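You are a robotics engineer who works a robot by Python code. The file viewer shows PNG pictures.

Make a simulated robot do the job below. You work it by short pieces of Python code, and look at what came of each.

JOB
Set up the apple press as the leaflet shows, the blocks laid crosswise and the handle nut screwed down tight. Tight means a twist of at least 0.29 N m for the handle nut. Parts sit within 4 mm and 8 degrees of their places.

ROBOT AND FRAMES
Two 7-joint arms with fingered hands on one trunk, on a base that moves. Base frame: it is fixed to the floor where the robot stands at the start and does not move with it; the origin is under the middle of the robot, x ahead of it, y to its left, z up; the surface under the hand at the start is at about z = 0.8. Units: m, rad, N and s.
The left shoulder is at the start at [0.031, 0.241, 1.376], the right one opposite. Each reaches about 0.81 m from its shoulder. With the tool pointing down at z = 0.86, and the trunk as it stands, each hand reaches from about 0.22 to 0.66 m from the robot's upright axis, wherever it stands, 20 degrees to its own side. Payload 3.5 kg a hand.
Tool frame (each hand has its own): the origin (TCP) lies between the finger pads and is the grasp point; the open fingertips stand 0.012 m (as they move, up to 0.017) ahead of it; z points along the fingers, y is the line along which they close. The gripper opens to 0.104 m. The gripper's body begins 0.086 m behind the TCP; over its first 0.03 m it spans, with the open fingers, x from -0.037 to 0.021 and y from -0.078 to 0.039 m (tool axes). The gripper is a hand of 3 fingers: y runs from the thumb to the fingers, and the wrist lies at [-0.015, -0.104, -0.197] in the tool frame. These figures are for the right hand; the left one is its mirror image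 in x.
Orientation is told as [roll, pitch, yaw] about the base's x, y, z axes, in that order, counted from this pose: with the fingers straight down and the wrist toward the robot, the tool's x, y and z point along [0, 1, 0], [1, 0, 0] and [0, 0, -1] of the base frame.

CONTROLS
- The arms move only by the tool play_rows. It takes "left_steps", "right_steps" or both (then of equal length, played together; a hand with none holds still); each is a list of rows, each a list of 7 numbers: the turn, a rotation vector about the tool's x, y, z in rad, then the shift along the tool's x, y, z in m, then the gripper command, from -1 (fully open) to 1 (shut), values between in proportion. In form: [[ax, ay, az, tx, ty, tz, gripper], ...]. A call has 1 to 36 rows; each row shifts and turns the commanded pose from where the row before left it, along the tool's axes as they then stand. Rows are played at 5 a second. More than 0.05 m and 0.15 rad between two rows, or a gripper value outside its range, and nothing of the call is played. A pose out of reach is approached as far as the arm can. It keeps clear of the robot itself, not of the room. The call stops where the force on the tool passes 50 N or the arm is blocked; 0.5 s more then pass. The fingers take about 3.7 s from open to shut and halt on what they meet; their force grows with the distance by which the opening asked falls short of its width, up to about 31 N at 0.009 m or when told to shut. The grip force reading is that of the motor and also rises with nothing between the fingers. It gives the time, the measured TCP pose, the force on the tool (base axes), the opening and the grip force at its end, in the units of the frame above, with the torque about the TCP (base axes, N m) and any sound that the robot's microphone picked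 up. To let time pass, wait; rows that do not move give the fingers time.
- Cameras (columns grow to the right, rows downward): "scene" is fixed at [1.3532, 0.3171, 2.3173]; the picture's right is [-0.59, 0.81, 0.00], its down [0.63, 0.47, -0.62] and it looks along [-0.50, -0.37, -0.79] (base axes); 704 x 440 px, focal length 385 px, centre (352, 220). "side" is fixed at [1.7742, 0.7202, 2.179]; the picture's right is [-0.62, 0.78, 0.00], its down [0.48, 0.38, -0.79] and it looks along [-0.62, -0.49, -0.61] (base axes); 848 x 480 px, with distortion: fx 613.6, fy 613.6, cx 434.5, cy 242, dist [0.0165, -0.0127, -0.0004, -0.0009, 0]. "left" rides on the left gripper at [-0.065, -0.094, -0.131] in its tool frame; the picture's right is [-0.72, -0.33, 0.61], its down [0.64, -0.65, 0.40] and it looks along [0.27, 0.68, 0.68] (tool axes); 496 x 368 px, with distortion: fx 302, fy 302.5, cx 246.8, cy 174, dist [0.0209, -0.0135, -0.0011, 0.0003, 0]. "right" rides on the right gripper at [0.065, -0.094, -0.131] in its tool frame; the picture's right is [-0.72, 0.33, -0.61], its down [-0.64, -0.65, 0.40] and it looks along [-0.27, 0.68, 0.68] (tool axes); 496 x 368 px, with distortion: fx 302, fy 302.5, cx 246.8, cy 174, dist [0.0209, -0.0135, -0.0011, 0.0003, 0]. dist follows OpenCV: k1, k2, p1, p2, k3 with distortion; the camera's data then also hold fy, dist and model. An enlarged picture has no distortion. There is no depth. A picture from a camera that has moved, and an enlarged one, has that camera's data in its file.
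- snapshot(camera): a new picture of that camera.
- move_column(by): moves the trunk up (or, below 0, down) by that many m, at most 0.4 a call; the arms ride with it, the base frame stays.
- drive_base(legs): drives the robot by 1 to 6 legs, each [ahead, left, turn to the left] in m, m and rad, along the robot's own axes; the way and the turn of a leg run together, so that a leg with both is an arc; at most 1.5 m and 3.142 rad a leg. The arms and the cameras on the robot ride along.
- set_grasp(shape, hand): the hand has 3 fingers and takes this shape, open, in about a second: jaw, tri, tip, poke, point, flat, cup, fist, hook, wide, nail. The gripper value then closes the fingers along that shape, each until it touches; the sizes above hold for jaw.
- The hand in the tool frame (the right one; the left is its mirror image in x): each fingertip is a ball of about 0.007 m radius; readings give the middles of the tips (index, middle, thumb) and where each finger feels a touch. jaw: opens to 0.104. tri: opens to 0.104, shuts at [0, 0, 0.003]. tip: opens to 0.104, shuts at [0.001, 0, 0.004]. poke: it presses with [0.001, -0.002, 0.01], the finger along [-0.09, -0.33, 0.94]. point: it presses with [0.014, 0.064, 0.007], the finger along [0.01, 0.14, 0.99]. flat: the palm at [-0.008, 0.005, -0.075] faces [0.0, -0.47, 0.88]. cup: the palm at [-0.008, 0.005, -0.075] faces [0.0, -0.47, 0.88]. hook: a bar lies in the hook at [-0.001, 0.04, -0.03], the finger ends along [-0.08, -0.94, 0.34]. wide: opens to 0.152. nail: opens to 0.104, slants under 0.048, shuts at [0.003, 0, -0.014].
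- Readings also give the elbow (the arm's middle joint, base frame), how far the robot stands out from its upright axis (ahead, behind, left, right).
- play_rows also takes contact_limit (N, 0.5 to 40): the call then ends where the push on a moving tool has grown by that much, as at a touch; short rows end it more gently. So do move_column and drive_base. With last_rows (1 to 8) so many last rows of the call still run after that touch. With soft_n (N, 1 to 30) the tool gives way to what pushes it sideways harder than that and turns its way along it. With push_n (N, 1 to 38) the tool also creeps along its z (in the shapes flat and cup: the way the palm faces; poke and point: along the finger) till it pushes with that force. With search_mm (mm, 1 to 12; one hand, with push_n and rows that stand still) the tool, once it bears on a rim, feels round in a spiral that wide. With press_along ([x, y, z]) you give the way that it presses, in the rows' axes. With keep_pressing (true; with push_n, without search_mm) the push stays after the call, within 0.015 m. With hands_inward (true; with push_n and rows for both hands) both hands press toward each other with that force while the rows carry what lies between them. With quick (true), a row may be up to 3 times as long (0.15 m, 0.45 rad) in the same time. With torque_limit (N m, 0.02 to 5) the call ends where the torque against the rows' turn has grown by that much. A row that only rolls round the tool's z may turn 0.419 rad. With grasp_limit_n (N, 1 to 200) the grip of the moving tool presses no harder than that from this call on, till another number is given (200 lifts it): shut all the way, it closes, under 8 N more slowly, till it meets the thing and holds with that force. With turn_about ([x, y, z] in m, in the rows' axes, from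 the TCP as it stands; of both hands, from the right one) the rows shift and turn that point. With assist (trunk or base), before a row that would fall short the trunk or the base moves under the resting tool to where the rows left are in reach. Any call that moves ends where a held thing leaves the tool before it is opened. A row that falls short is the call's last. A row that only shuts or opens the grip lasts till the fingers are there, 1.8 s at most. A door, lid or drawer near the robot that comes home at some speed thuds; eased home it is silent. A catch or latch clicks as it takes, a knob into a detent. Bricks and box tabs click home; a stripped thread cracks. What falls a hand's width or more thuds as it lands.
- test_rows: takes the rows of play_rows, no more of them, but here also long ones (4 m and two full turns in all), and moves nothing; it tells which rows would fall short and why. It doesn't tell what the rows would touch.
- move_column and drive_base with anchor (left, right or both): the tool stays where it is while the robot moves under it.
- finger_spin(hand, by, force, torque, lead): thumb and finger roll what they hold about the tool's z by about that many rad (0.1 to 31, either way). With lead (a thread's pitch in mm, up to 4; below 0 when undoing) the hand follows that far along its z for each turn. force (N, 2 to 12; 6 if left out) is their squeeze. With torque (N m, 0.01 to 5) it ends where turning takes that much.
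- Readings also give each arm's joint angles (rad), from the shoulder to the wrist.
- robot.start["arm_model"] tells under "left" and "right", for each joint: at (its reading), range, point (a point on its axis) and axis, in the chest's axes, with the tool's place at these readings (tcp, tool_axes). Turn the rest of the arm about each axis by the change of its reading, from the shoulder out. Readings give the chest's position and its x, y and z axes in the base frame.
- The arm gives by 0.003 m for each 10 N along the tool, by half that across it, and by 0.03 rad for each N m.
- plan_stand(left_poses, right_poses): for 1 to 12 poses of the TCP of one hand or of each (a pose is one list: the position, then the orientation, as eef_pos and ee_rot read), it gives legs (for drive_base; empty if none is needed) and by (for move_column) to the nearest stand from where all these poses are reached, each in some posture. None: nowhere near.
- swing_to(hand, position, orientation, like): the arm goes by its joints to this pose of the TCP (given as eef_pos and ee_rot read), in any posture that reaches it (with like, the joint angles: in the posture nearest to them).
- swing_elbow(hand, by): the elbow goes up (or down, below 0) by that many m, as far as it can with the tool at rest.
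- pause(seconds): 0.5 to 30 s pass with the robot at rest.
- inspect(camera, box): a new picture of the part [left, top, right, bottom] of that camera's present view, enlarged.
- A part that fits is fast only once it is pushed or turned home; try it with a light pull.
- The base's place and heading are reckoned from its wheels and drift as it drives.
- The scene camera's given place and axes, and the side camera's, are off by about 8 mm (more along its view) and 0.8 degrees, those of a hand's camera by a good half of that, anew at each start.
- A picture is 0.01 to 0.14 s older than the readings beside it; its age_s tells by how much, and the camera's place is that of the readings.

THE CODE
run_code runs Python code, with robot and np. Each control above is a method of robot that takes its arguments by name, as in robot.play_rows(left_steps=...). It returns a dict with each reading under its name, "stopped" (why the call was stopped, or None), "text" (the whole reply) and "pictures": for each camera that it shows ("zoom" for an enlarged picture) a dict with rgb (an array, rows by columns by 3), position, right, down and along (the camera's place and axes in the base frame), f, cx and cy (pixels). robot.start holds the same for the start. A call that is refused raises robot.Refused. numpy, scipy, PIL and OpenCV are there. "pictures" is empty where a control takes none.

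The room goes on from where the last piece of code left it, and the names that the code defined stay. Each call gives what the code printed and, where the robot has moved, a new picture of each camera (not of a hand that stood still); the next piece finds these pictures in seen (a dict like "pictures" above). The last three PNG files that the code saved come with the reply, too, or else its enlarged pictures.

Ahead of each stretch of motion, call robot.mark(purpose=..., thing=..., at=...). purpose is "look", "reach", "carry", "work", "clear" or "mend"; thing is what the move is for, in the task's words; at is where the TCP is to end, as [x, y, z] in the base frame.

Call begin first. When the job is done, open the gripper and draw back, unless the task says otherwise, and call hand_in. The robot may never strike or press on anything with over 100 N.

Request:
begin()

```text
The code runs in /workdir/runs/start0.
t: 0.0
left_eef_pos: [0.3873, 0.1971, 1.1268]
left_ee_rot: [0.0, -0.001, 0.001]
left_contact_force: [-1.0, 0.6, 0.4]
left_ft_torque: [0.04, -0.01, 0.01]
left_grip_width: 0.1037
left_gripper_force: 0.0
left_shape: jaw
left_fingertips: [[-0.0054, 0.0582, 0.003], [0.0107, 0.0594, 0.0041], [0.0006, -0.0586, 0.0019]]
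left_joint angles: [0.319, 0.253, -0.248, 2.428, 0.155, -2.011, 0.391]
left_elbow: [0.1428, 0.3086, 1.1008]
right_eef_pos: [0.4129, -0.2294, 1.1356]
right_ee_rot: [0.0, -0.001, -0.002]
right_contact_force: [0.6, 0.0, 0.1]
right_ft_torque: [0.04, -0.03, -0.02]
right_grip_width: 0.1035
right_gripper_force: 0.1
right_shape: jaw
right_fingertips: [[0.0063, 0.058, 0.0027], [-0.011, 0.0587, 0.0041], [-0.0002, -0.0592, 0.0018]]
right_joint angles: [0.372, 0.271, -0.129, 2.337, 0.236, -1.981, 0.305]
right_elbow: [0.1551, -0.3133, 1.1136]
trunk travel left (down, up): [-0.471, 0.283]
robot x, y, heading: [0.0015, 0.0013, -0.002]
stands out: [0.489, 0.24, 0.37, 0.376]
chest position: [0.0109, 0.0007, 1.3763]
chest axes: [[0.9995, 0.0, -0.0315], [0.0, 1.0, 0.0], [0.0315, 0.0, 0.9995]]
at 0 s; pictures: scene, right, left, side
```

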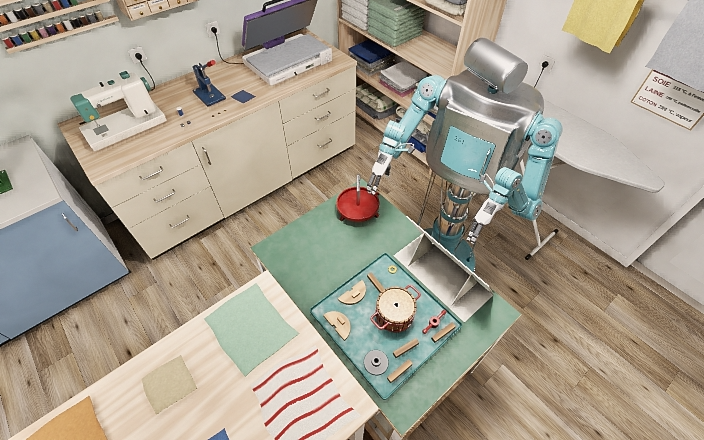

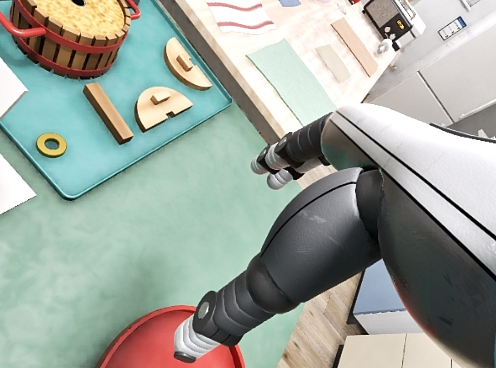

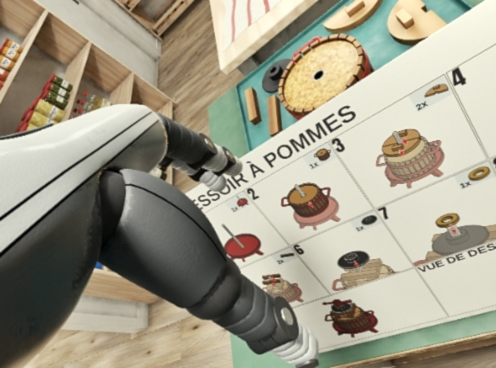

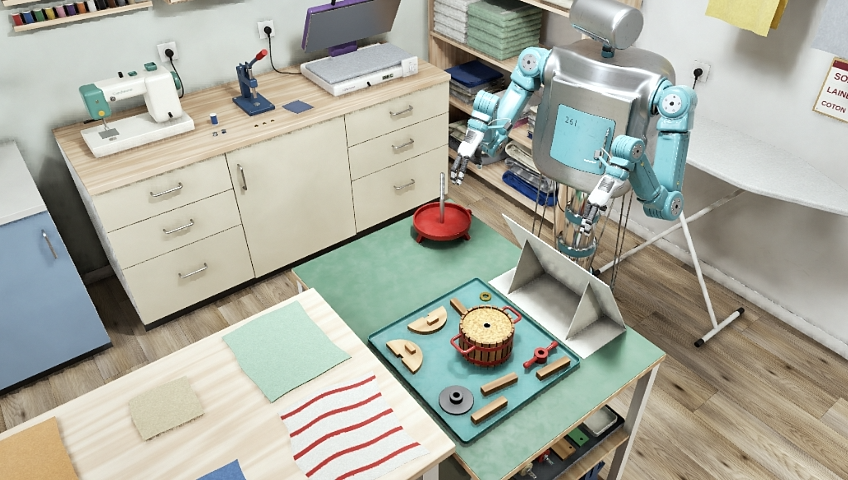

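```python
from PIL import Image
import cv2
def save(p, name):
    Image.fromarray(p['rgb']).save(name)
def zoom(cam, box, name=None):
    r = robot.inspect(camera=cam, box=box)
    p = r['pictures']['zoom']
    if name: save(p,name)
    return p
z1=zoom('left',[180,40,496,368],'z1.png')
print(z1['rgb'].shape, {k:v for k,v in z1.items() if k!='rgb'})
z2=zoom('side',[360,260,600,450],'z2.png')
z3=zoom('side',[390,160,500,260],'z3.png')
print(robot.start.keys())
print(robot.start['arm_model'])
```

```text
(369, 496, 3) {'position': array([0.2932, 0.1329, 1.2562]), 'right': array([-0.3267, -0.7199, -0.6124]), 'down': array([-0.6535,  0.6402, -0.4039]), 'along': array([ 0.6828,  0.2684, -0.6796]), 'f': 341.7, 'cx': 200.5, 'cy': 150.4, 'age_s': 0.107}
dict_keys(['stopped', 'text', 't', 'left_eef_pos', 'left_ee_rot', 'left_contact_force', 'left_ft_torque', 'left_grip_width', 'left_gripper_force', 'left_shape', 'left_fingertips', 'left_joint angles', 'left_elbow', 'right_eef_pos', 'right_ee_rot', 'right_contact_force', 'right_ft_torque', 'right_grip_width', 'right_gripper_force', 'right_shape', 'right_fingertips', 'right_joint angles', 'right_elbow', 'trunk travel left (down, up)', 'robot x, y, heading', 'stands out', 'chest position', 'chest axes', 'pictures', 'arm_model'])
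{'left': {'at': [0.31887, 0.25272, -0.24853, 2.4281, 0.15586, -2.0101, 0.39095], 'range': [[-1.15192, 2.96706], [-0.40143, 2.56563], [-2.56563, 2.56563], [0.03491, 2.51327], [-2.86234, 2.86234], [-2.00713, 2.00713], [-3.00197, 3.00197]], 'point': [[0.02, 0.1735, 0.0], [0.02, 0.2405, 0.0], [0.0475, 0.2631, -0.0832], [0.1385, 0.3091, -0.2703], [0.199, 0.2779, -0.206], [0.272, 0.2126, -0.044], [0.3065, 0.2126, -0.0868]], 'axis': [[0.0, -1.0, 0.0], [0.9496, 0.0, 0.3134], [-0.3035, -0.25, 0.9195], [-0.1577, -0.9385, -0.3072], [-0.3856, 0.3449, -0.8558], [-0.2969, -0.9246, -0.2389], [-0.6267, -0.0001, 0.7793]], 'slides': [False, False, False, False, False, False, False], 'tcp': [0.3826, 0.1975, -0.2378], 'tool_axes': [[-0.0001, 1.0, 0.0], [0.9995, 0.0001, 0.0315], [0.0315, 0.0, -0.9995]]}, 'right': {'at': [0.37176, 0.27035, -0.12985, 2.33752, 0.2351, -1.9813, 0.30473], 'range': [[-1.15192, 2.96706], [-0.40143, 2.56563], [-2.56563, 2.56563], [0.03491, 2.51327], [-2.86234, 2.86234], [-2.00713, 2.00713], [-3.00197, 3.00197]], 'point': [[0.02, -0.1735, 0.0], [0.02, -0.2405, 0.0], [0.0517, -0.2647, -0.0812], [0.1525, -0.3175, -0.2614], [0.2169, -0.296, -0.1969], [0.2985, -0.2439, -0.0342], [0.333, -0.2439, -0.0771]], 'axis': [[0.0, -1.0, 0.0], [-0.9317, 0.0, -0.3633], [0.3501, -0.267, -0.8978], [0.0244, -0.9556, 0.2937], [0.4315, 0.2751, 0.8591], [0.2338, -0.9539, 0.188], [0.6267, 0.0, -0.7793]], 'slides': [False, False, False, False, False, False, False], 'tcp': [0.4091, -0.2288, -0.2281], 'tool_axes': [[0.0, 1.0, 0.0], [0.9995, 0.0, 0.0315], [0.0315, 0.0, -0.9995]]}}
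at 0 s; pictures: z1.png, z2.png, z3.png
```

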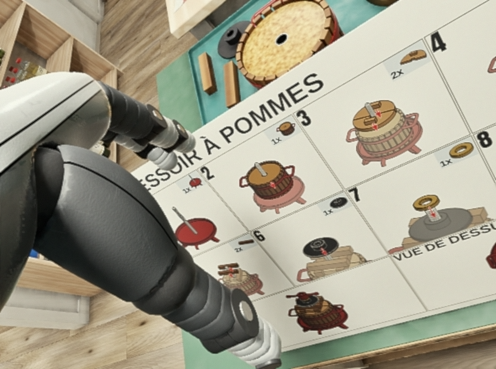

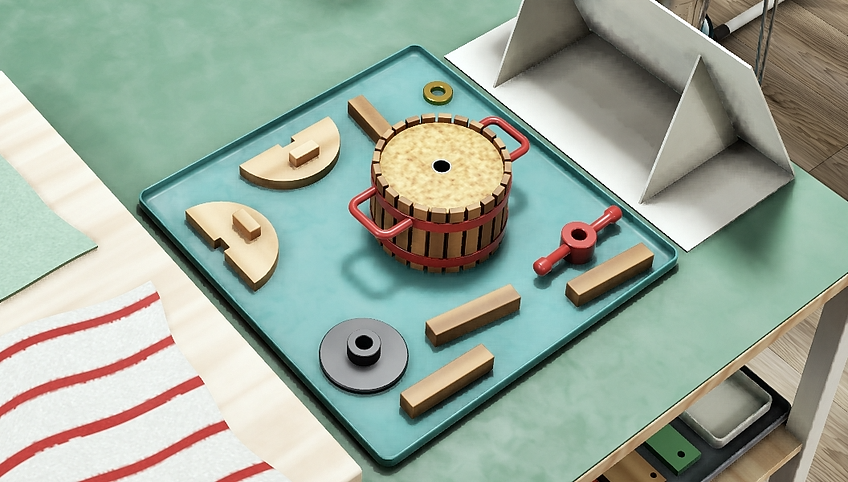

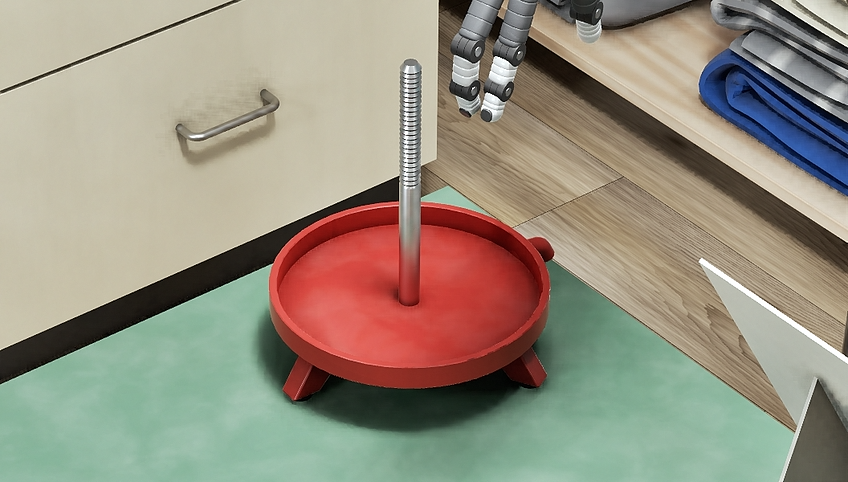

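```python
def zoomup(cam, box, name, s=2):
    p=zoom(cam,box)
    im=Image.fromarray(p['rgb']); im=im.resize((im.width*s,im.height*s),Image.LANCZOS); im.save(name)
    return p
a=zoomup('left',[200,130,360,250],'z1.png')
b=zoomup('left',[336,70,496,190],'z2.png')
c=zoomup('left',[250,220,410,345],'z3.png')
```

```text
at 0 s; pictures: z1.png, z2.png, z3.png
```

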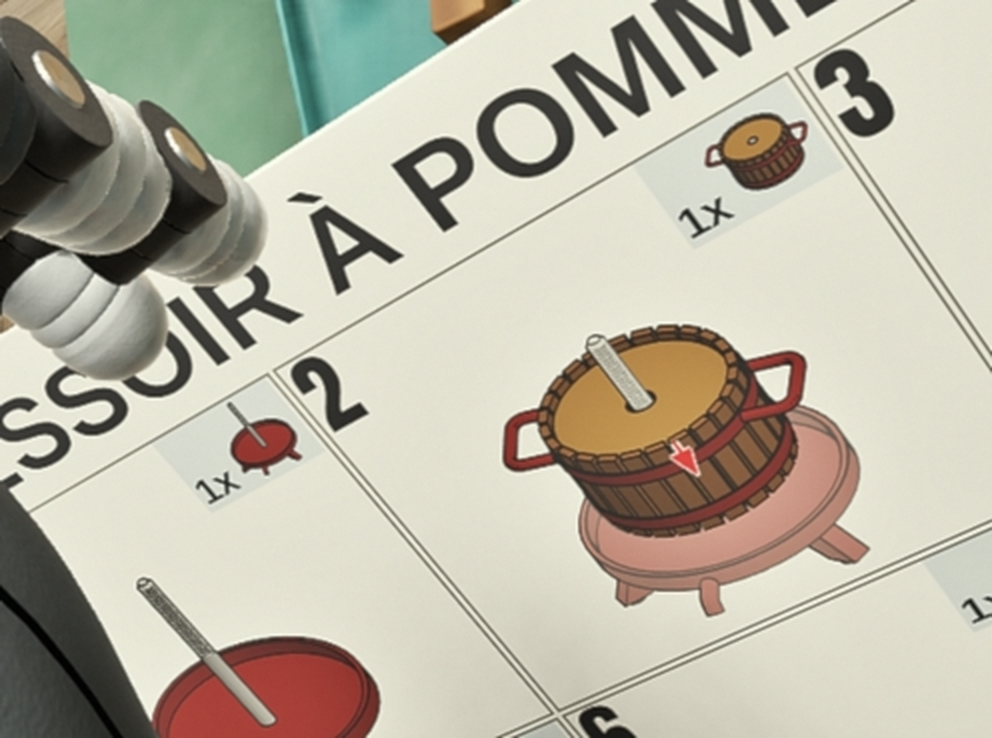

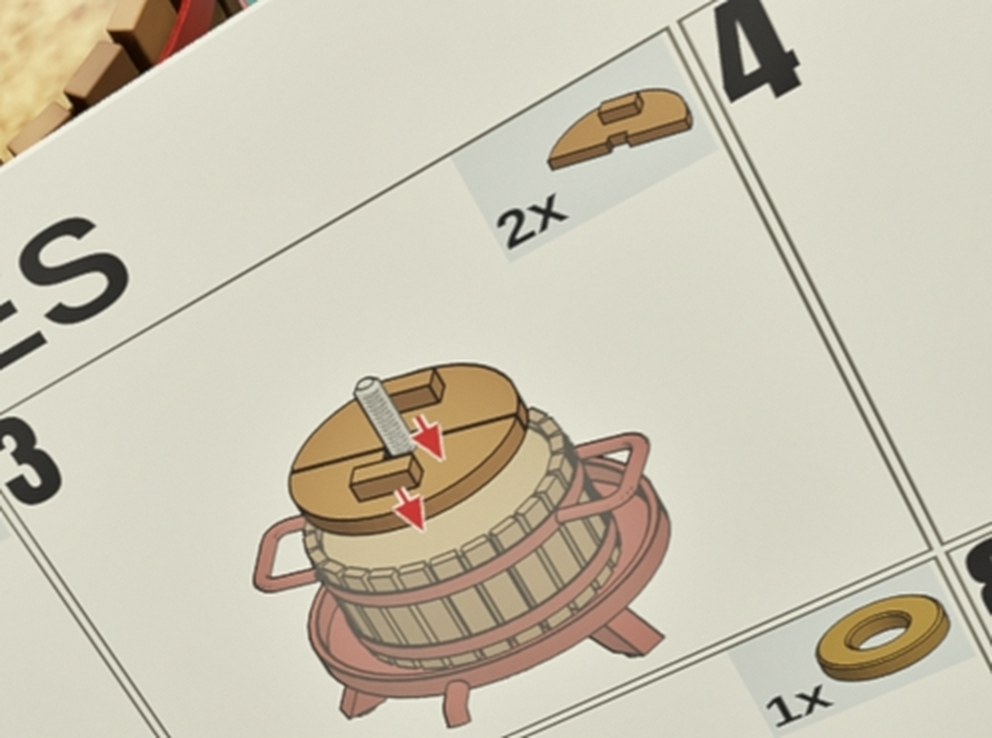

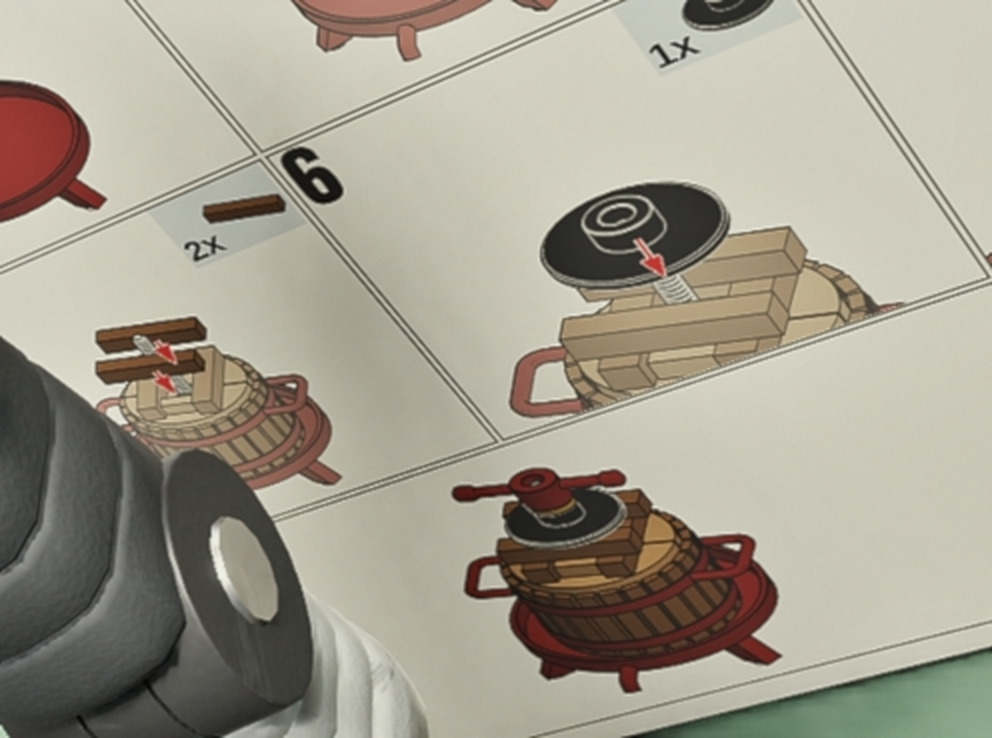

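```python
a=zoomup('left',[376,170,496,300],'z1.png')
b=zoomup('left',[250,255,320,310],'z2.png')
c=zoomup('left',[315,290,385,345],'z3.png')
```

```text
at 0 s; pictures: z1.png, z2.png, z3.png
```

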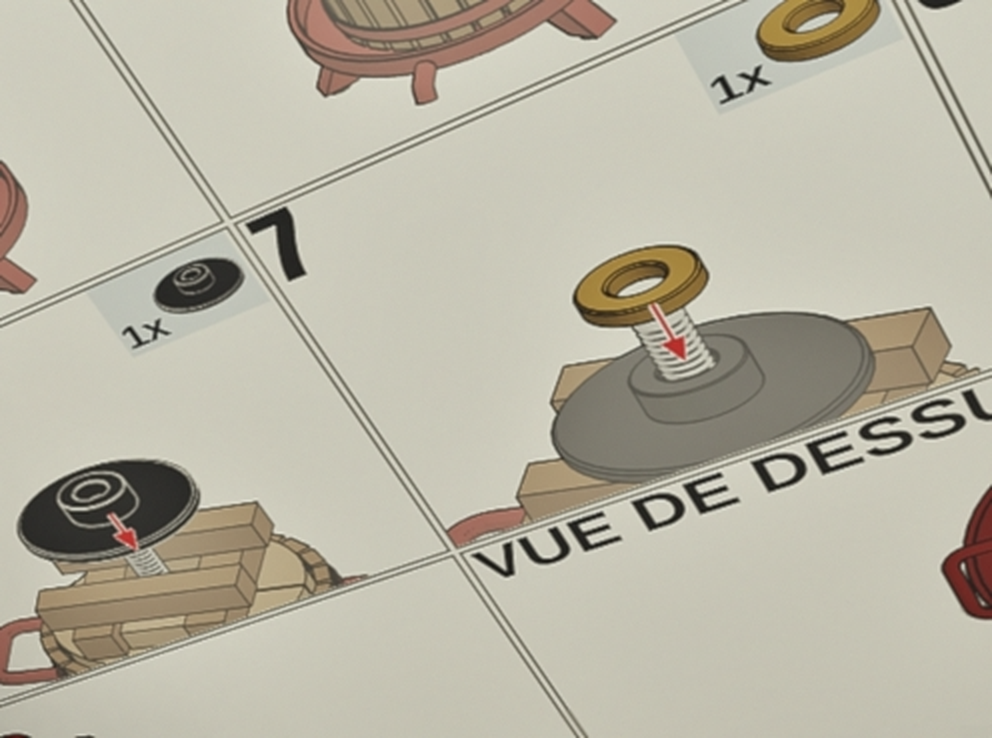

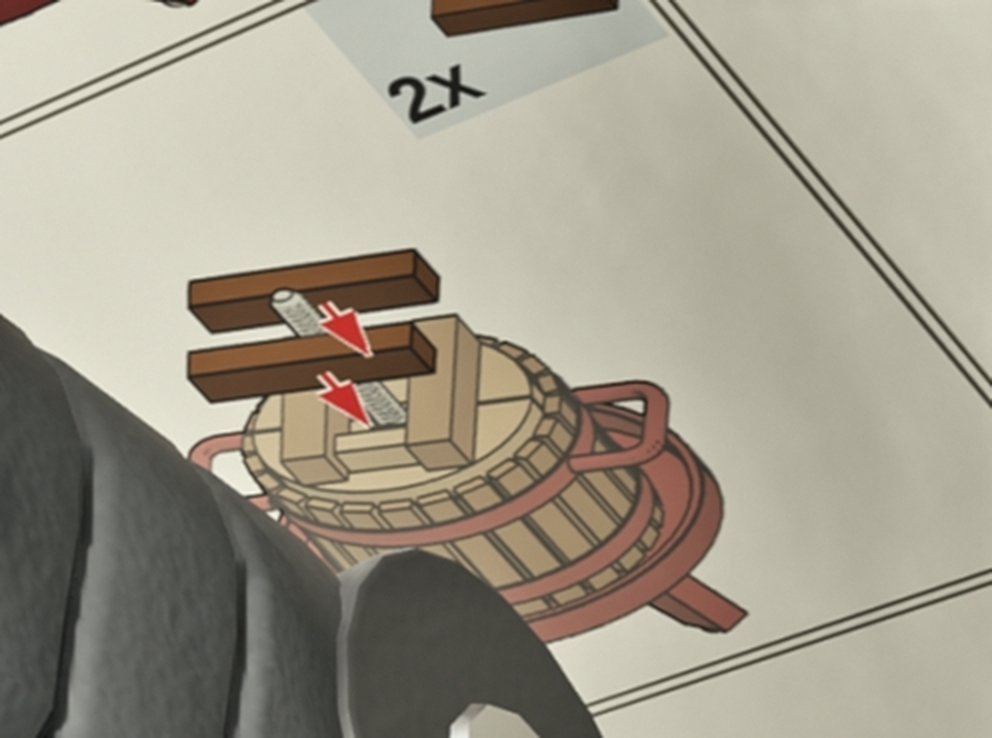

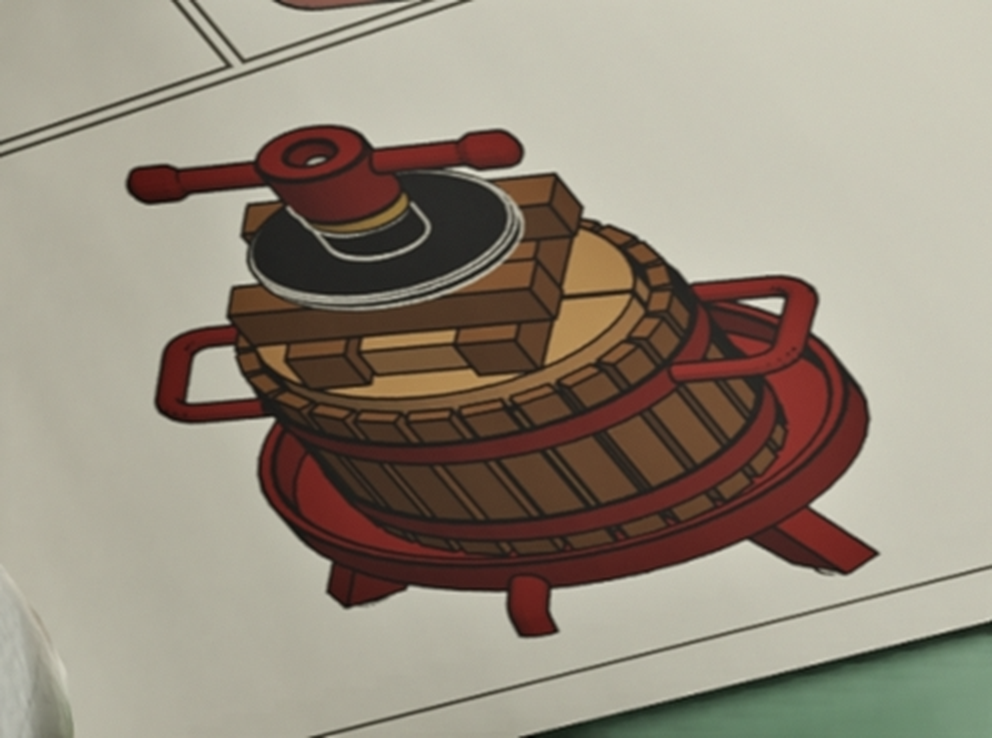

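```python
for k,p in robot.start['pictures'].items():
    print(k,{a:b for a,b in p.items() if a!='rgb'})
s1=zoom('scene',[300,240,476,410],'z1.png')
s2=zoom('scene',[320,160,420,240],'z2.png')
s3=zoom('scene',[380,190,520,330],'z3.png')
for s in (s1,s2,s3,z2,z3): print({a:b for a,b in s.items() if a!='rgb'})
```

```text
scene {'position': array([1.3532, 0.3171, 2.3173]), 'right': array([-0.5919,  0.806 ,  0.    ]), 'down': array([ 0.6343,  0.4659, -0.6169]), 'along': array([-0.4972, -0.3652, -0.787 ]), 'f': 384.8, 'cx': 352.0, 'cy': 220.0, 'age_s': 0.104}
right {'position': array([ 0.3177, -0.1636,  1.2662]), 'right': array([ 0.3265, -0.7182,  0.6144]), 'down': array([-0.6541, -0.641 , -0.4016]), 'along': array([ 0.6823, -0.2708, -0.6791]), 'f': 302.0, 'cx': 246.8, 'cy': 174.0, 'fy': 302.5, 'dist': array([ 0.0209, -0.0135, -0.0011,  0.0003,  0.    ]), 'model': 'radial', 'age_s': 0.111}
left {'position': array([0.2932, 0.1329, 1.2562]), 'right': array([-0.3267, -0.7199, -0.6124]), 'down': array([-0.6535,  0.6402, -0.4039]), 'along': array([ 0.6828,  0.2684, -0.6796]), 'f': 302.0, 'cx': 246.8, 'cy': 174.0, 'fy': 302.5, 'dist': array([ 0.0209, -0.0135, -0.0011,  0.0003,  0.    ]), 'model': 'radial', 'age_s': 0.107}
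side {'position': array([1.7742, 0.7202, 2.179 ]), 'right': array([-0.6212,  0.7837,  0.    ]), 'down': array([ 0.4796,  0.3802, -0.7908]), 'along': array([-0.6197, -0.4912, -0.6121]), 'f': 613.6, 'cx': 434.5, 'cy': 242.0, 'fy': 613.6, 'dist': array([ 0.0165, -0.0127, -0.0004, -0.0009,  0.    ]), 'model': 'radial', 'age_s': 0.111}
{'position': array([1.3532, 0.3171, 2.3173]), 'right': array([-0.5919,  0.806 ,  0.    ]), 'down': array([ 0.6343,  0.4659, -0.6169]), 'along': array([-0.4972, -0.3652, -0.787 ]), 'f': 996.1, 'cx': 258.8, 'cy': -51.8, 'age_s': 0.104}
{'position': array([1.3532, 0.3171, 2.3173]), 'right': array([-0.5919,  0.806 ,  0.    ]), 'down': array([ 0.6343,  0.4659, -0.6169]), 'along': array([-0.4972, -0.3652, -0.787 ]), 'f': 2116.6, 'cx': 253.0, 'cy': 330.0, 'age_s': 0.104}
{'position': array([1.3532, 0.3171, 2.3173]), 'right': array([-0.5919,  0.806 ,  0.    ]), 'down': array([ 0.6343,  0.4659, -0.6169]), 'along': array([-0.4972, -0.3652, -0.787 ]), 'f': 1209.5, 'cx': 44.0, 'cy': 94.3, 'age_s': 0.104}
{'position': array([1.7742, 0.7202, 2.179 ]), 'right': array([-0.6212,  0.7837,  0.    ]), 'down': array([ 0.4796,  0.3802, -0.7908]), 'along': array([-0.6197, -0.4912, -0.6121]), 'f': 1557.9, 'cx': 308.5, 'cy': -45.7, 'age_s': 0.111}
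{'position': array([1.7742, 0.7202, 2.179 ]), 'right': array([-0.6212,  0.7837,  0.    ]), 'down': array([ 0.4796,  0.3802, -0.7908]), 'along': array([-0.6197, -0.4912, -0.6121]), 'f': 2958.4, 'cx': 373.2, 'cy': 395.1, 'age_s': 0.111}
at 0 s; pictures: z1.png, z2.png, z3.png
```

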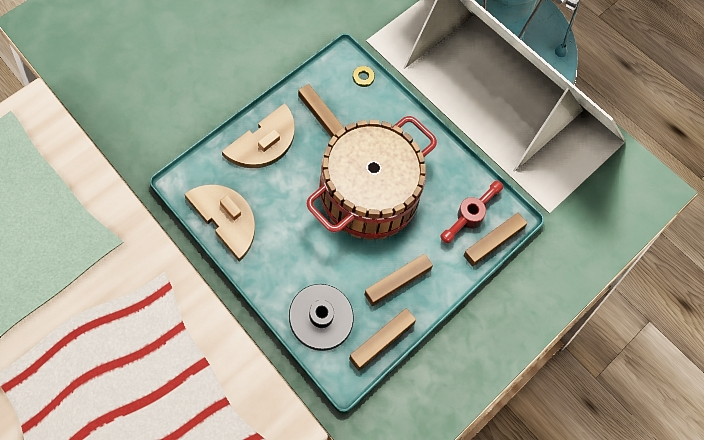

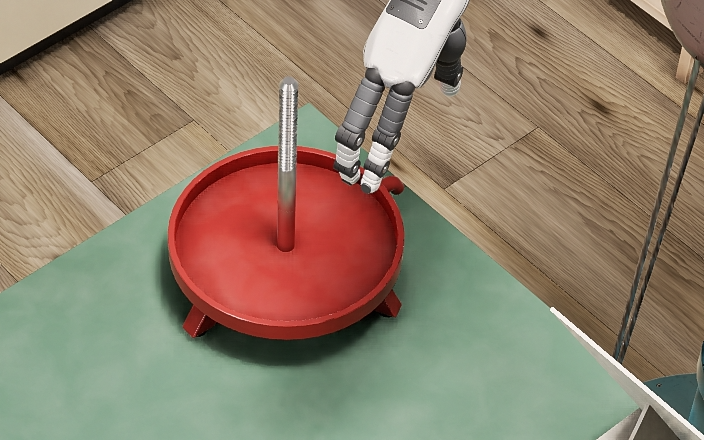

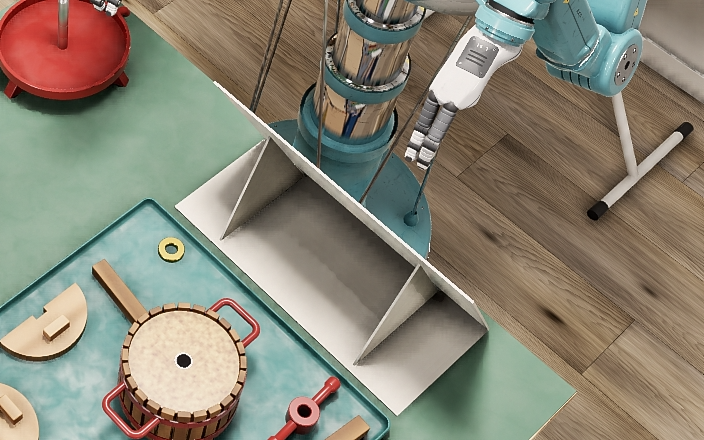

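```python
from scipy.spatial.transform import Rotation as Rot
from scipy.optimize import least_squares
np.set_printoptions(precision=4, suppress=True, linewidth=150)
def camR(p): return np.stack([p['right'],p['down'],p['along']],1)
def normuv(p,uv):
    uv=np.asarray(uv,float)
    if 'dist' in p:
        K=np.array([[p['f'],0,p['cx']],[0,p.get('fy',p['f']),p['cy']],[0,0,1]])
        return cv2.undistortPoints(uv.reshape(1,1,2),K,np.asarray(p['dist'],float)).ravel()
    return np.array([(uv[0]-p['cx'])/p['f'],(uv[1]-p['cy'])/p.get('fy',p['f'])])
def ray(p,uv):
    n=normuv(p,uv); d=camR(p)@np.array([n[0],n[1],1.]); return np.array(p['position']),d/np.linalg.norm(d)
def onz(p,uv,z):
    o,d=ray(p,uv); return o+d*(z-o[2])/d[2]
def tri(obs):
    A=np.zeros((3,3));b=np.zeros(3);rs=[]
    for p,uv in obs:
        o,d=ray(p,uv);M=np.eye(3)-np.outer(d,d);A+=M;b+=M@o;rs.append((o,M))
    x=np.linalg.solve(A,b); return x,[round(float(np.linalg.norm(M@(x-o))),4) for o,M in rs]
def proj(p,X):
    X=np.atleast_2d(X); c=(X-p['position'])@camR(p); x=c[:,0]/c[:,2]; y=c[:,1]/c[:,2]
    if 'dist' in p:
        k1,k2,p1,p2,k3=p['dist']; r2=x*x+y*y; s=1+k1*r2+k2*r2*r2+k3*r2**3
        x,y=x*s+2*p1*x*y+p2*(r2+2*x*x), y*s+p1*(r2+2*y*y)+2*p2*x*y
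    return np.stack([p['cx']+p['f']*x,p['cy']+p.get('fy',p['f'])*y],1)
P0=robot.start['pictures']
print('basket hole',tri([(s1,(374,167)),(z2,(441,166)),(P0['left'],(319,75))]))
print('washer',tri([(s1,(364,75)),(z2,(438,91)),(P0['right'],(51,144))]))
print('tray corner',tri([(s1,(345,34)),(z2,(414,45)),(P0['right'],(70,198))]))
print('spindle top',tri([(s2,(289,83)),(z3,(411,63))]))
print('spindle bot',tri([(s2,(286,245)),(z3,(409,300))]))
print('plate',tri([(s1,(322,311)),(z2,(364,342))]))
print('nut',tri([(s1,(473,208)),(z2,(579,235))]))
for n,uv in dict(washer=(364,75),plate=(322,316),nut=(473,210),b1=(320,110),b2=(399,278),b3=(383,338),b4=(496,238),h1=(268,139),h2=(231,207),t1=(345,34),t2=(150,184),t3=(343,411),t4=(543,222)).items(): print(n,onz(s1,uv,0.81))
print('leaflet top', tri([(s3,(216,82)),(P0['side'],(503,214))]), tri([(s3,(473,302)),(P0['side'],(609,285))]))
for uv in [(176,207),(397,414),(488,332),(577,393)]: print(onz(s3,uv,0.8))
print('table', onz(s2,(309,102),0.8), onz(P0['scene'],(251,247),0.8))
```

```text
basket hole (array([0.7039, 0.0664, 0.9107]), [0.0078, 0.0031, 0.0109])
washer (array([ 0.5367, -0.057 ,  0.8393]), [0.003, 0.0047, 0.0025])
tray corner (array([ 0.4897, -0.1261,  0.8465]), [0.0037, 0.0034, 0.0009])
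spindle top (array([ 0.3431, -0.3841,  1.0779]), [0.0034, 0.0034])
spindle bot (array([ 0.3374, -0.3882,  0.865 ]), [0.0032, 0.0032])
plate (array([0.9072, 0.1066, 0.835 ]), [0.0015, 0.0015])
nut (array([0.634 , 0.2085, 0.8351]), [0.0019, 0.0019])
washer [ 0.5191 -0.0674  0.81  ]
plate [0.9068 0.1061 0.81  ]
nut [0.6262 0.2068 0.81  ]
b1 [ 0.6218 -0.0906  0.81  ]
b2 [0.7898 0.1688 0.81  ]
b3 [0.8801 0.1964 0.81  ]
b4 [0.6458 0.2583 0.81  ]
h1 [ 0.7185 -0.13    0.81  ]
h2 [ 0.8506 -0.1072  0.81  ]
t1 [ 0.4673 -0.141   0.81  ]
t2 [ 0.897  -0.2369  0.81  ]
t3 [0.9987 0.2039 0.81  ]
t4 [0.5784 0.3058 0.81  ]
leaflet top (array([ 0.4178, -0.0863,  1.0779]), [0.0028, 0.0028]) (array([0.5219, 0.3203, 1.0803]), [0.0031, 0.0031])
[ 0.45  -0.103  0.8  ]
[0.551  0.3062 0.8   ]
[0.3678 0.3543 0.8   ]
[0.3818 0.4868 0.8   ]
table [ 0.1294 -0.5127  0.8   ] [ 0.8098 -0.6771  0.8   ]
at 0 s; pictures: none, as the robot has not moved
```

```python
a=zoom('scene',[340,30,600,300],'z1.png')
b=zoom('side',[440,200,760,480],'z2.png')
c=zoom('scene',[230,160,540,440],'z3.png')
for n,pos in dict(basket=[0.71,0.06,0.9],plate=[0.907,0.106,0.82],h2=[0.85,-0.107,0.82],b3=[0.88,0.196,0.82],nut=[0.626,0.207,0.82],press=[0.32,-0.4,1.1]).items():
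    for hand in ('left','right'):
        try:
            r=robot.plan_stand(**{hand+'_poses':[pos+[0,0,0]]})
            print(n,hand,r['text'] if isinstance(r,dict) else r)
        except Exception as e: print(n,hand,e)
```

```text
basket left legs: [[0.075, 0.0, 0.0]]
by: -0.3
basket right legs: [[0.075, 0.075, 0.0]]
by: -0.3
plate left legs: [[0.075, 0.075, 0.0], [0.0, 0.0, -1.047]]
by: -0.3
plate right legs: [[0.075, 0.075, 0.0], [0.0, 0.0, 1.047]]
by: -0.3
h2 left legs: [[0.075, -0.075, 0.0], [0.0, 0.0, -1.047]]
by: -0.2
h2 right legs: [[0.075, 0.0, 0.0], [0.0, 0.0, 0.524]]
by: -0.3
b3 left legs: [[0.075, 0.075, 0.0], [0.0, 0.0, -1.047]]
by: -0.3
b3 right legs: [[0.075, 0.225, 0.0], [0.0, 0.0, 0.524]]
by: -0.4
nut left legs: []
by: -0.3
nut right legs: [[0.075, 0.15, 0.0]]
by: -0.3
press left legs: [[0.0, -0.225, 0.0]]
by: 0.0
press right legs: []
by: 0.0
at 0 s; pictures: scene, side, z1.png, z2.png, z3.png
```

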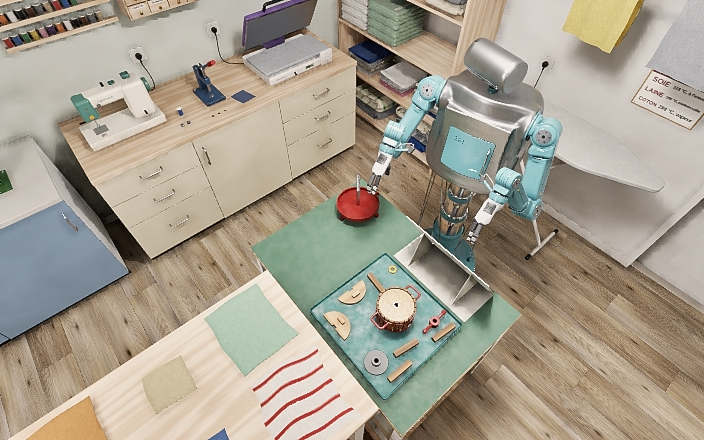

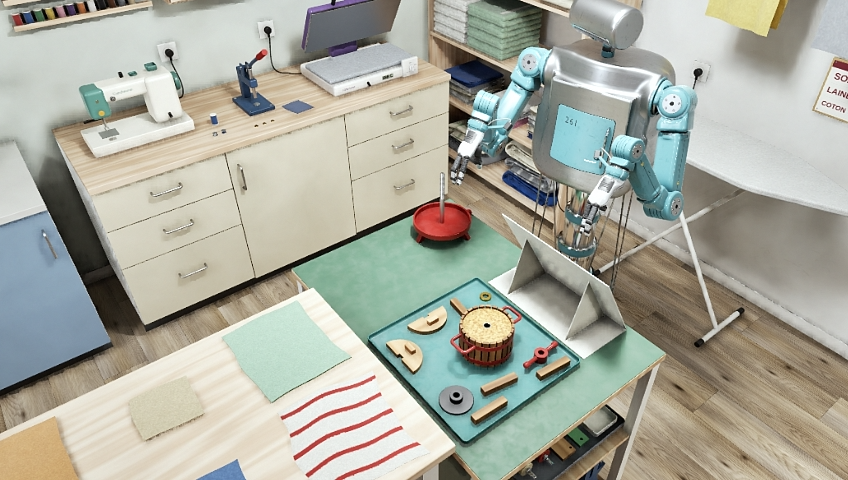

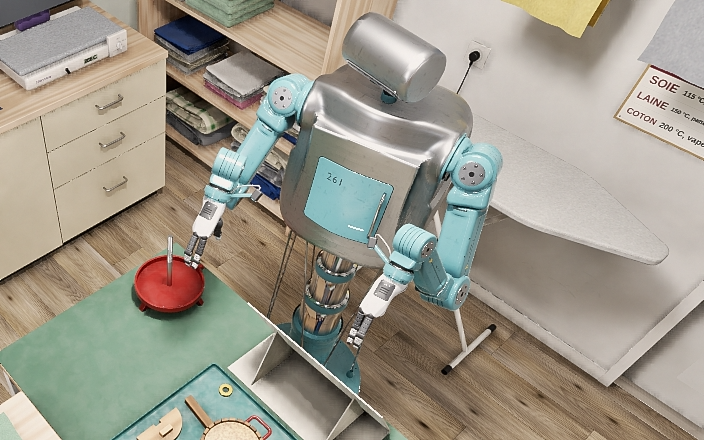

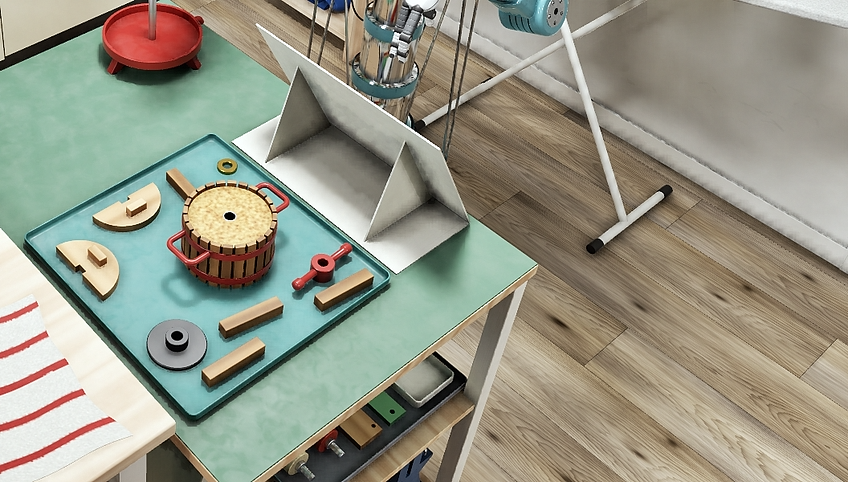

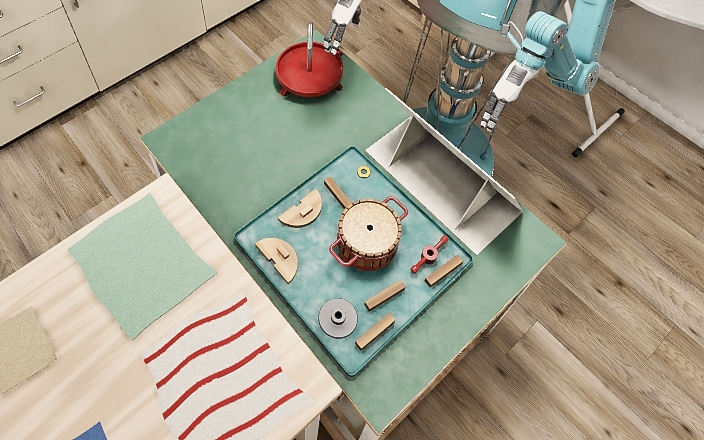

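```python
from PIL import ImageDraw
R0=np.array([[0,1,0],[1,0,0],[0,0,-1.]]).T
def toolR(rpy): return Rot.from_euler('xyz',rpy).as_matrix()@R0
def rpy_of(R): return Rot.from_matrix(R@R0.T).as_euler('xyz')
def pose(r,h): return np.array(r[h+'_eef_pos'],float),toolR(r[h+'_ee_rot'])
def tips(r,h):
    p,R=pose(r,h); return p+np.array(r[h+'_fingertips'])@R.T
SZ={'scene':(704,440),'side':(848,480),'left':(496,368),'right':(496,368)}
def zat(cam,base,X,k=6):
    uv=proj(base,X)[0] if len(X)==3 else np.array(X,float)
    W,H=SZ[cam]; w,h=W/k/2,H/k/2
    u=min(max(uv[0],w),W-w); v=min(max(uv[1],h),H-h)
    p=zoom(cam,[int(round(u-w)),int(round(v-h)),int(round(u+w)),int(round(v+h))]); p['cam']=cam
    return p
def show(p,name,pts=(),lines=(),s=1,crop=None,grid=0,cam=None):
    cam=cam or p
    im=Image.fromarray(p['rgb']); x0=y0=0
    if crop: im=im.crop(crop); x0,y0=crop[:2]
    im=im.resize((int(im.width*s),int(im.height*s)),Image.LANCZOS); d=ImageDraw.Draw(im)
    T=lambda X:(proj(cam,X)-[x0,y0])*s
    for X in pts:
        u,v=T(X)[0]; d.line([u-5,v,u+5,v],fill=(255,0,255)); d.line([u,v-5,u,v+5],fill=(255,0,255))
    for L in lines:
        d.line([tuple(q) for q in T(np.array(L))],fill=(0,80,255))
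    im.save(name); return im
S=robot.start
ims=[];HZ={}
for cam in ('scene','side'):
    for h in ('left','right'):
        t=tips(S,h); p=zat(cam,P0[cam],t.mean(0)); HZ[cam,h]=p
        c=proj(p,t.mean(0))[0].astype(int)
        crop=(c[0]-100,c[1]-100,c[0]+100,c[1]+100)
        ims.append(show(p,'t.png',pts=t,s=2.5,crop=crop)); print(cam,h,crop,proj(p,t))
W=Image.new('RGB',(1000,1000))
for i,im in enumerate(ims): W.paste(im,((i%2)*500,(i//2)*500))
import os; os.remove('t.png'); W.save('z1.png')
```

```text
scene left (np.int64(252), np.int64(119), np.int64(452), np.int64(319)) [[315.5391 254.892 ]
 [337.9716 269.8638]
 [403.4839 138.0865]]
scene right (np.int64(252), np.int64(120), np.int64(452), np.int64(320)) [[329.7912 259.8704]
 [308.3179 250.5276]
 [415.8375 154.5724]]
side left (np.int64(322), np.int64(142), np.int64(522), np.int64(342)) [[370.0427 275.0877]
 [399.6342 291.2847]
 [495.0029 163.2253]]
side right (np.int64(323), np.int64(138), np.int64(523), np.int64(338)) [[390.993  275.1499]
 [363.5149 266.6591]
 [511.9648 176.6171]]
at 0 s; pictures: z1.png
```

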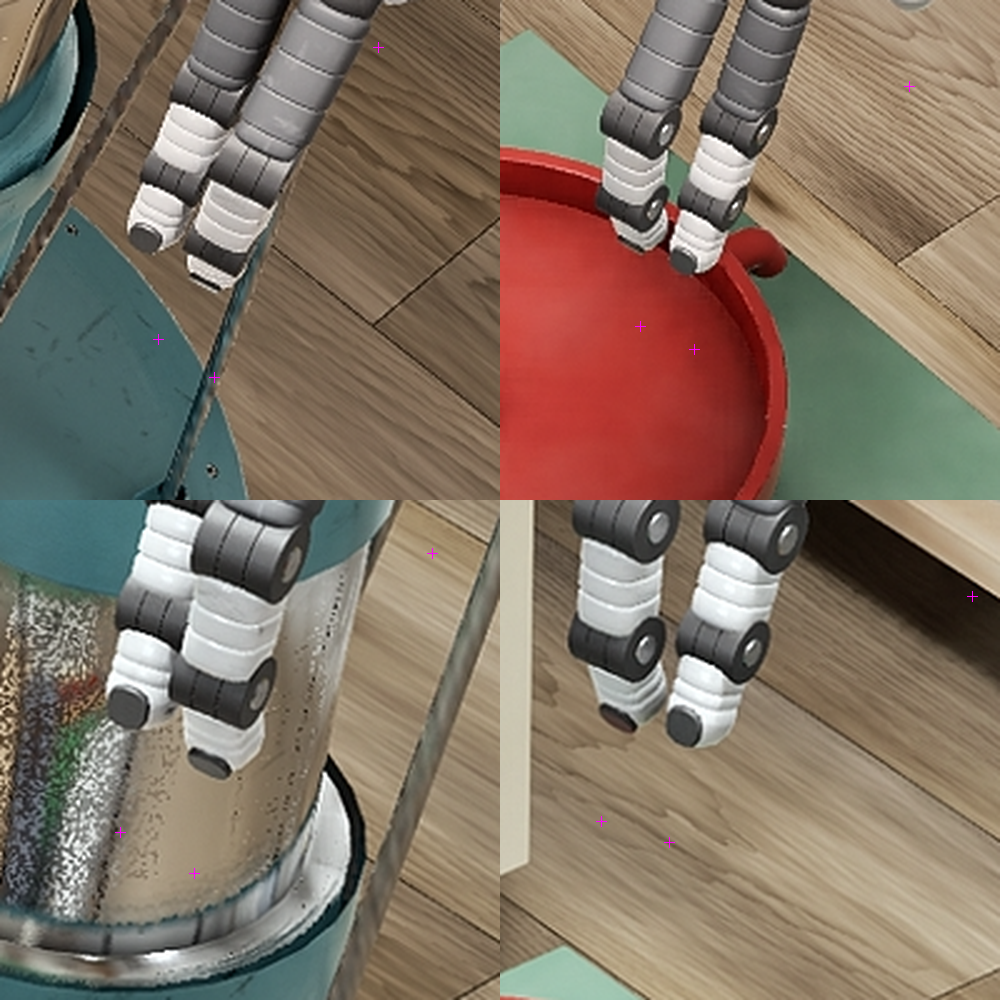

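```python
def zb(cam,box,r=None):
    p=zoom(cam,box); p['cam']=cam
    if cam in('left','right'): p['tool']=pose(r or S,cam)
    return p
rA=zb('right',[120,25,230,140]); show(rA,'z1.png',s=2)
rB=zb('right',[20,70,150,205]); show(rB,'z2.png',s=2)
lA=zb('left',[235,25,385,140]); show(lA,'z3.png',s=2)
```

```text
at 0 s; pictures: z1.png, z2.png, z3.png
```

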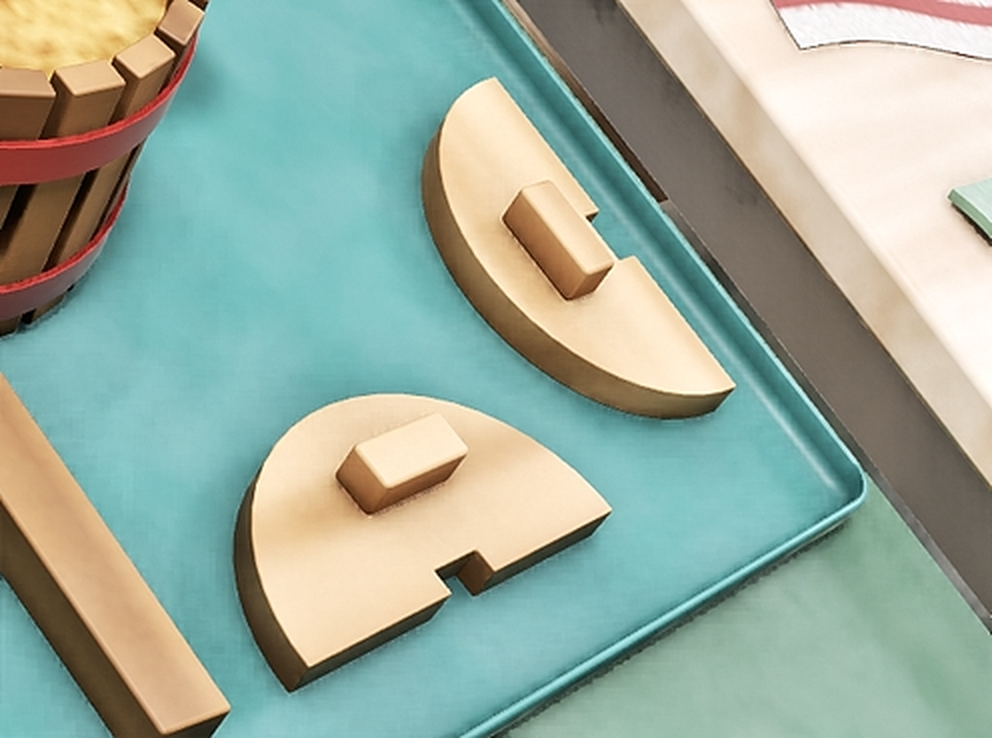

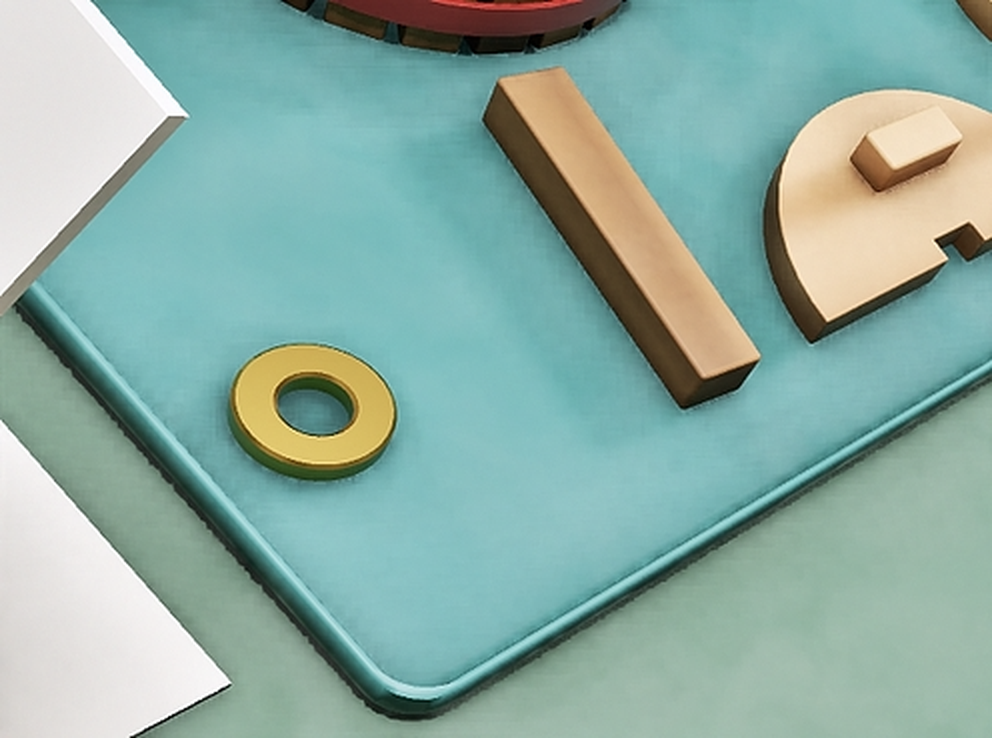

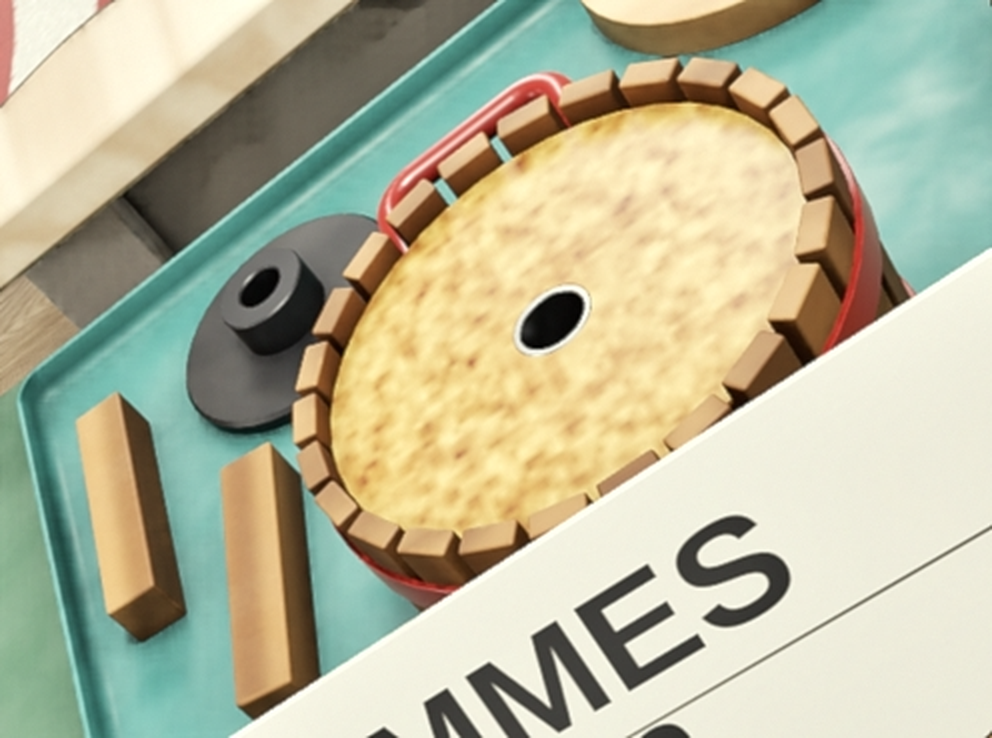

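```python
sA=zb('scene',[305,252,425,345]); show(sA,'z1.png',s=2)
sB=zb('scene',[345,295,465,390]); show(sB,'z2.png',s=2)
dA=zb('side',[375,275,535,380]); show(dA,'z3.png',s=1.5)
```

```text
at 0 s; pictures: z1.png, z2.png, z3.png
```

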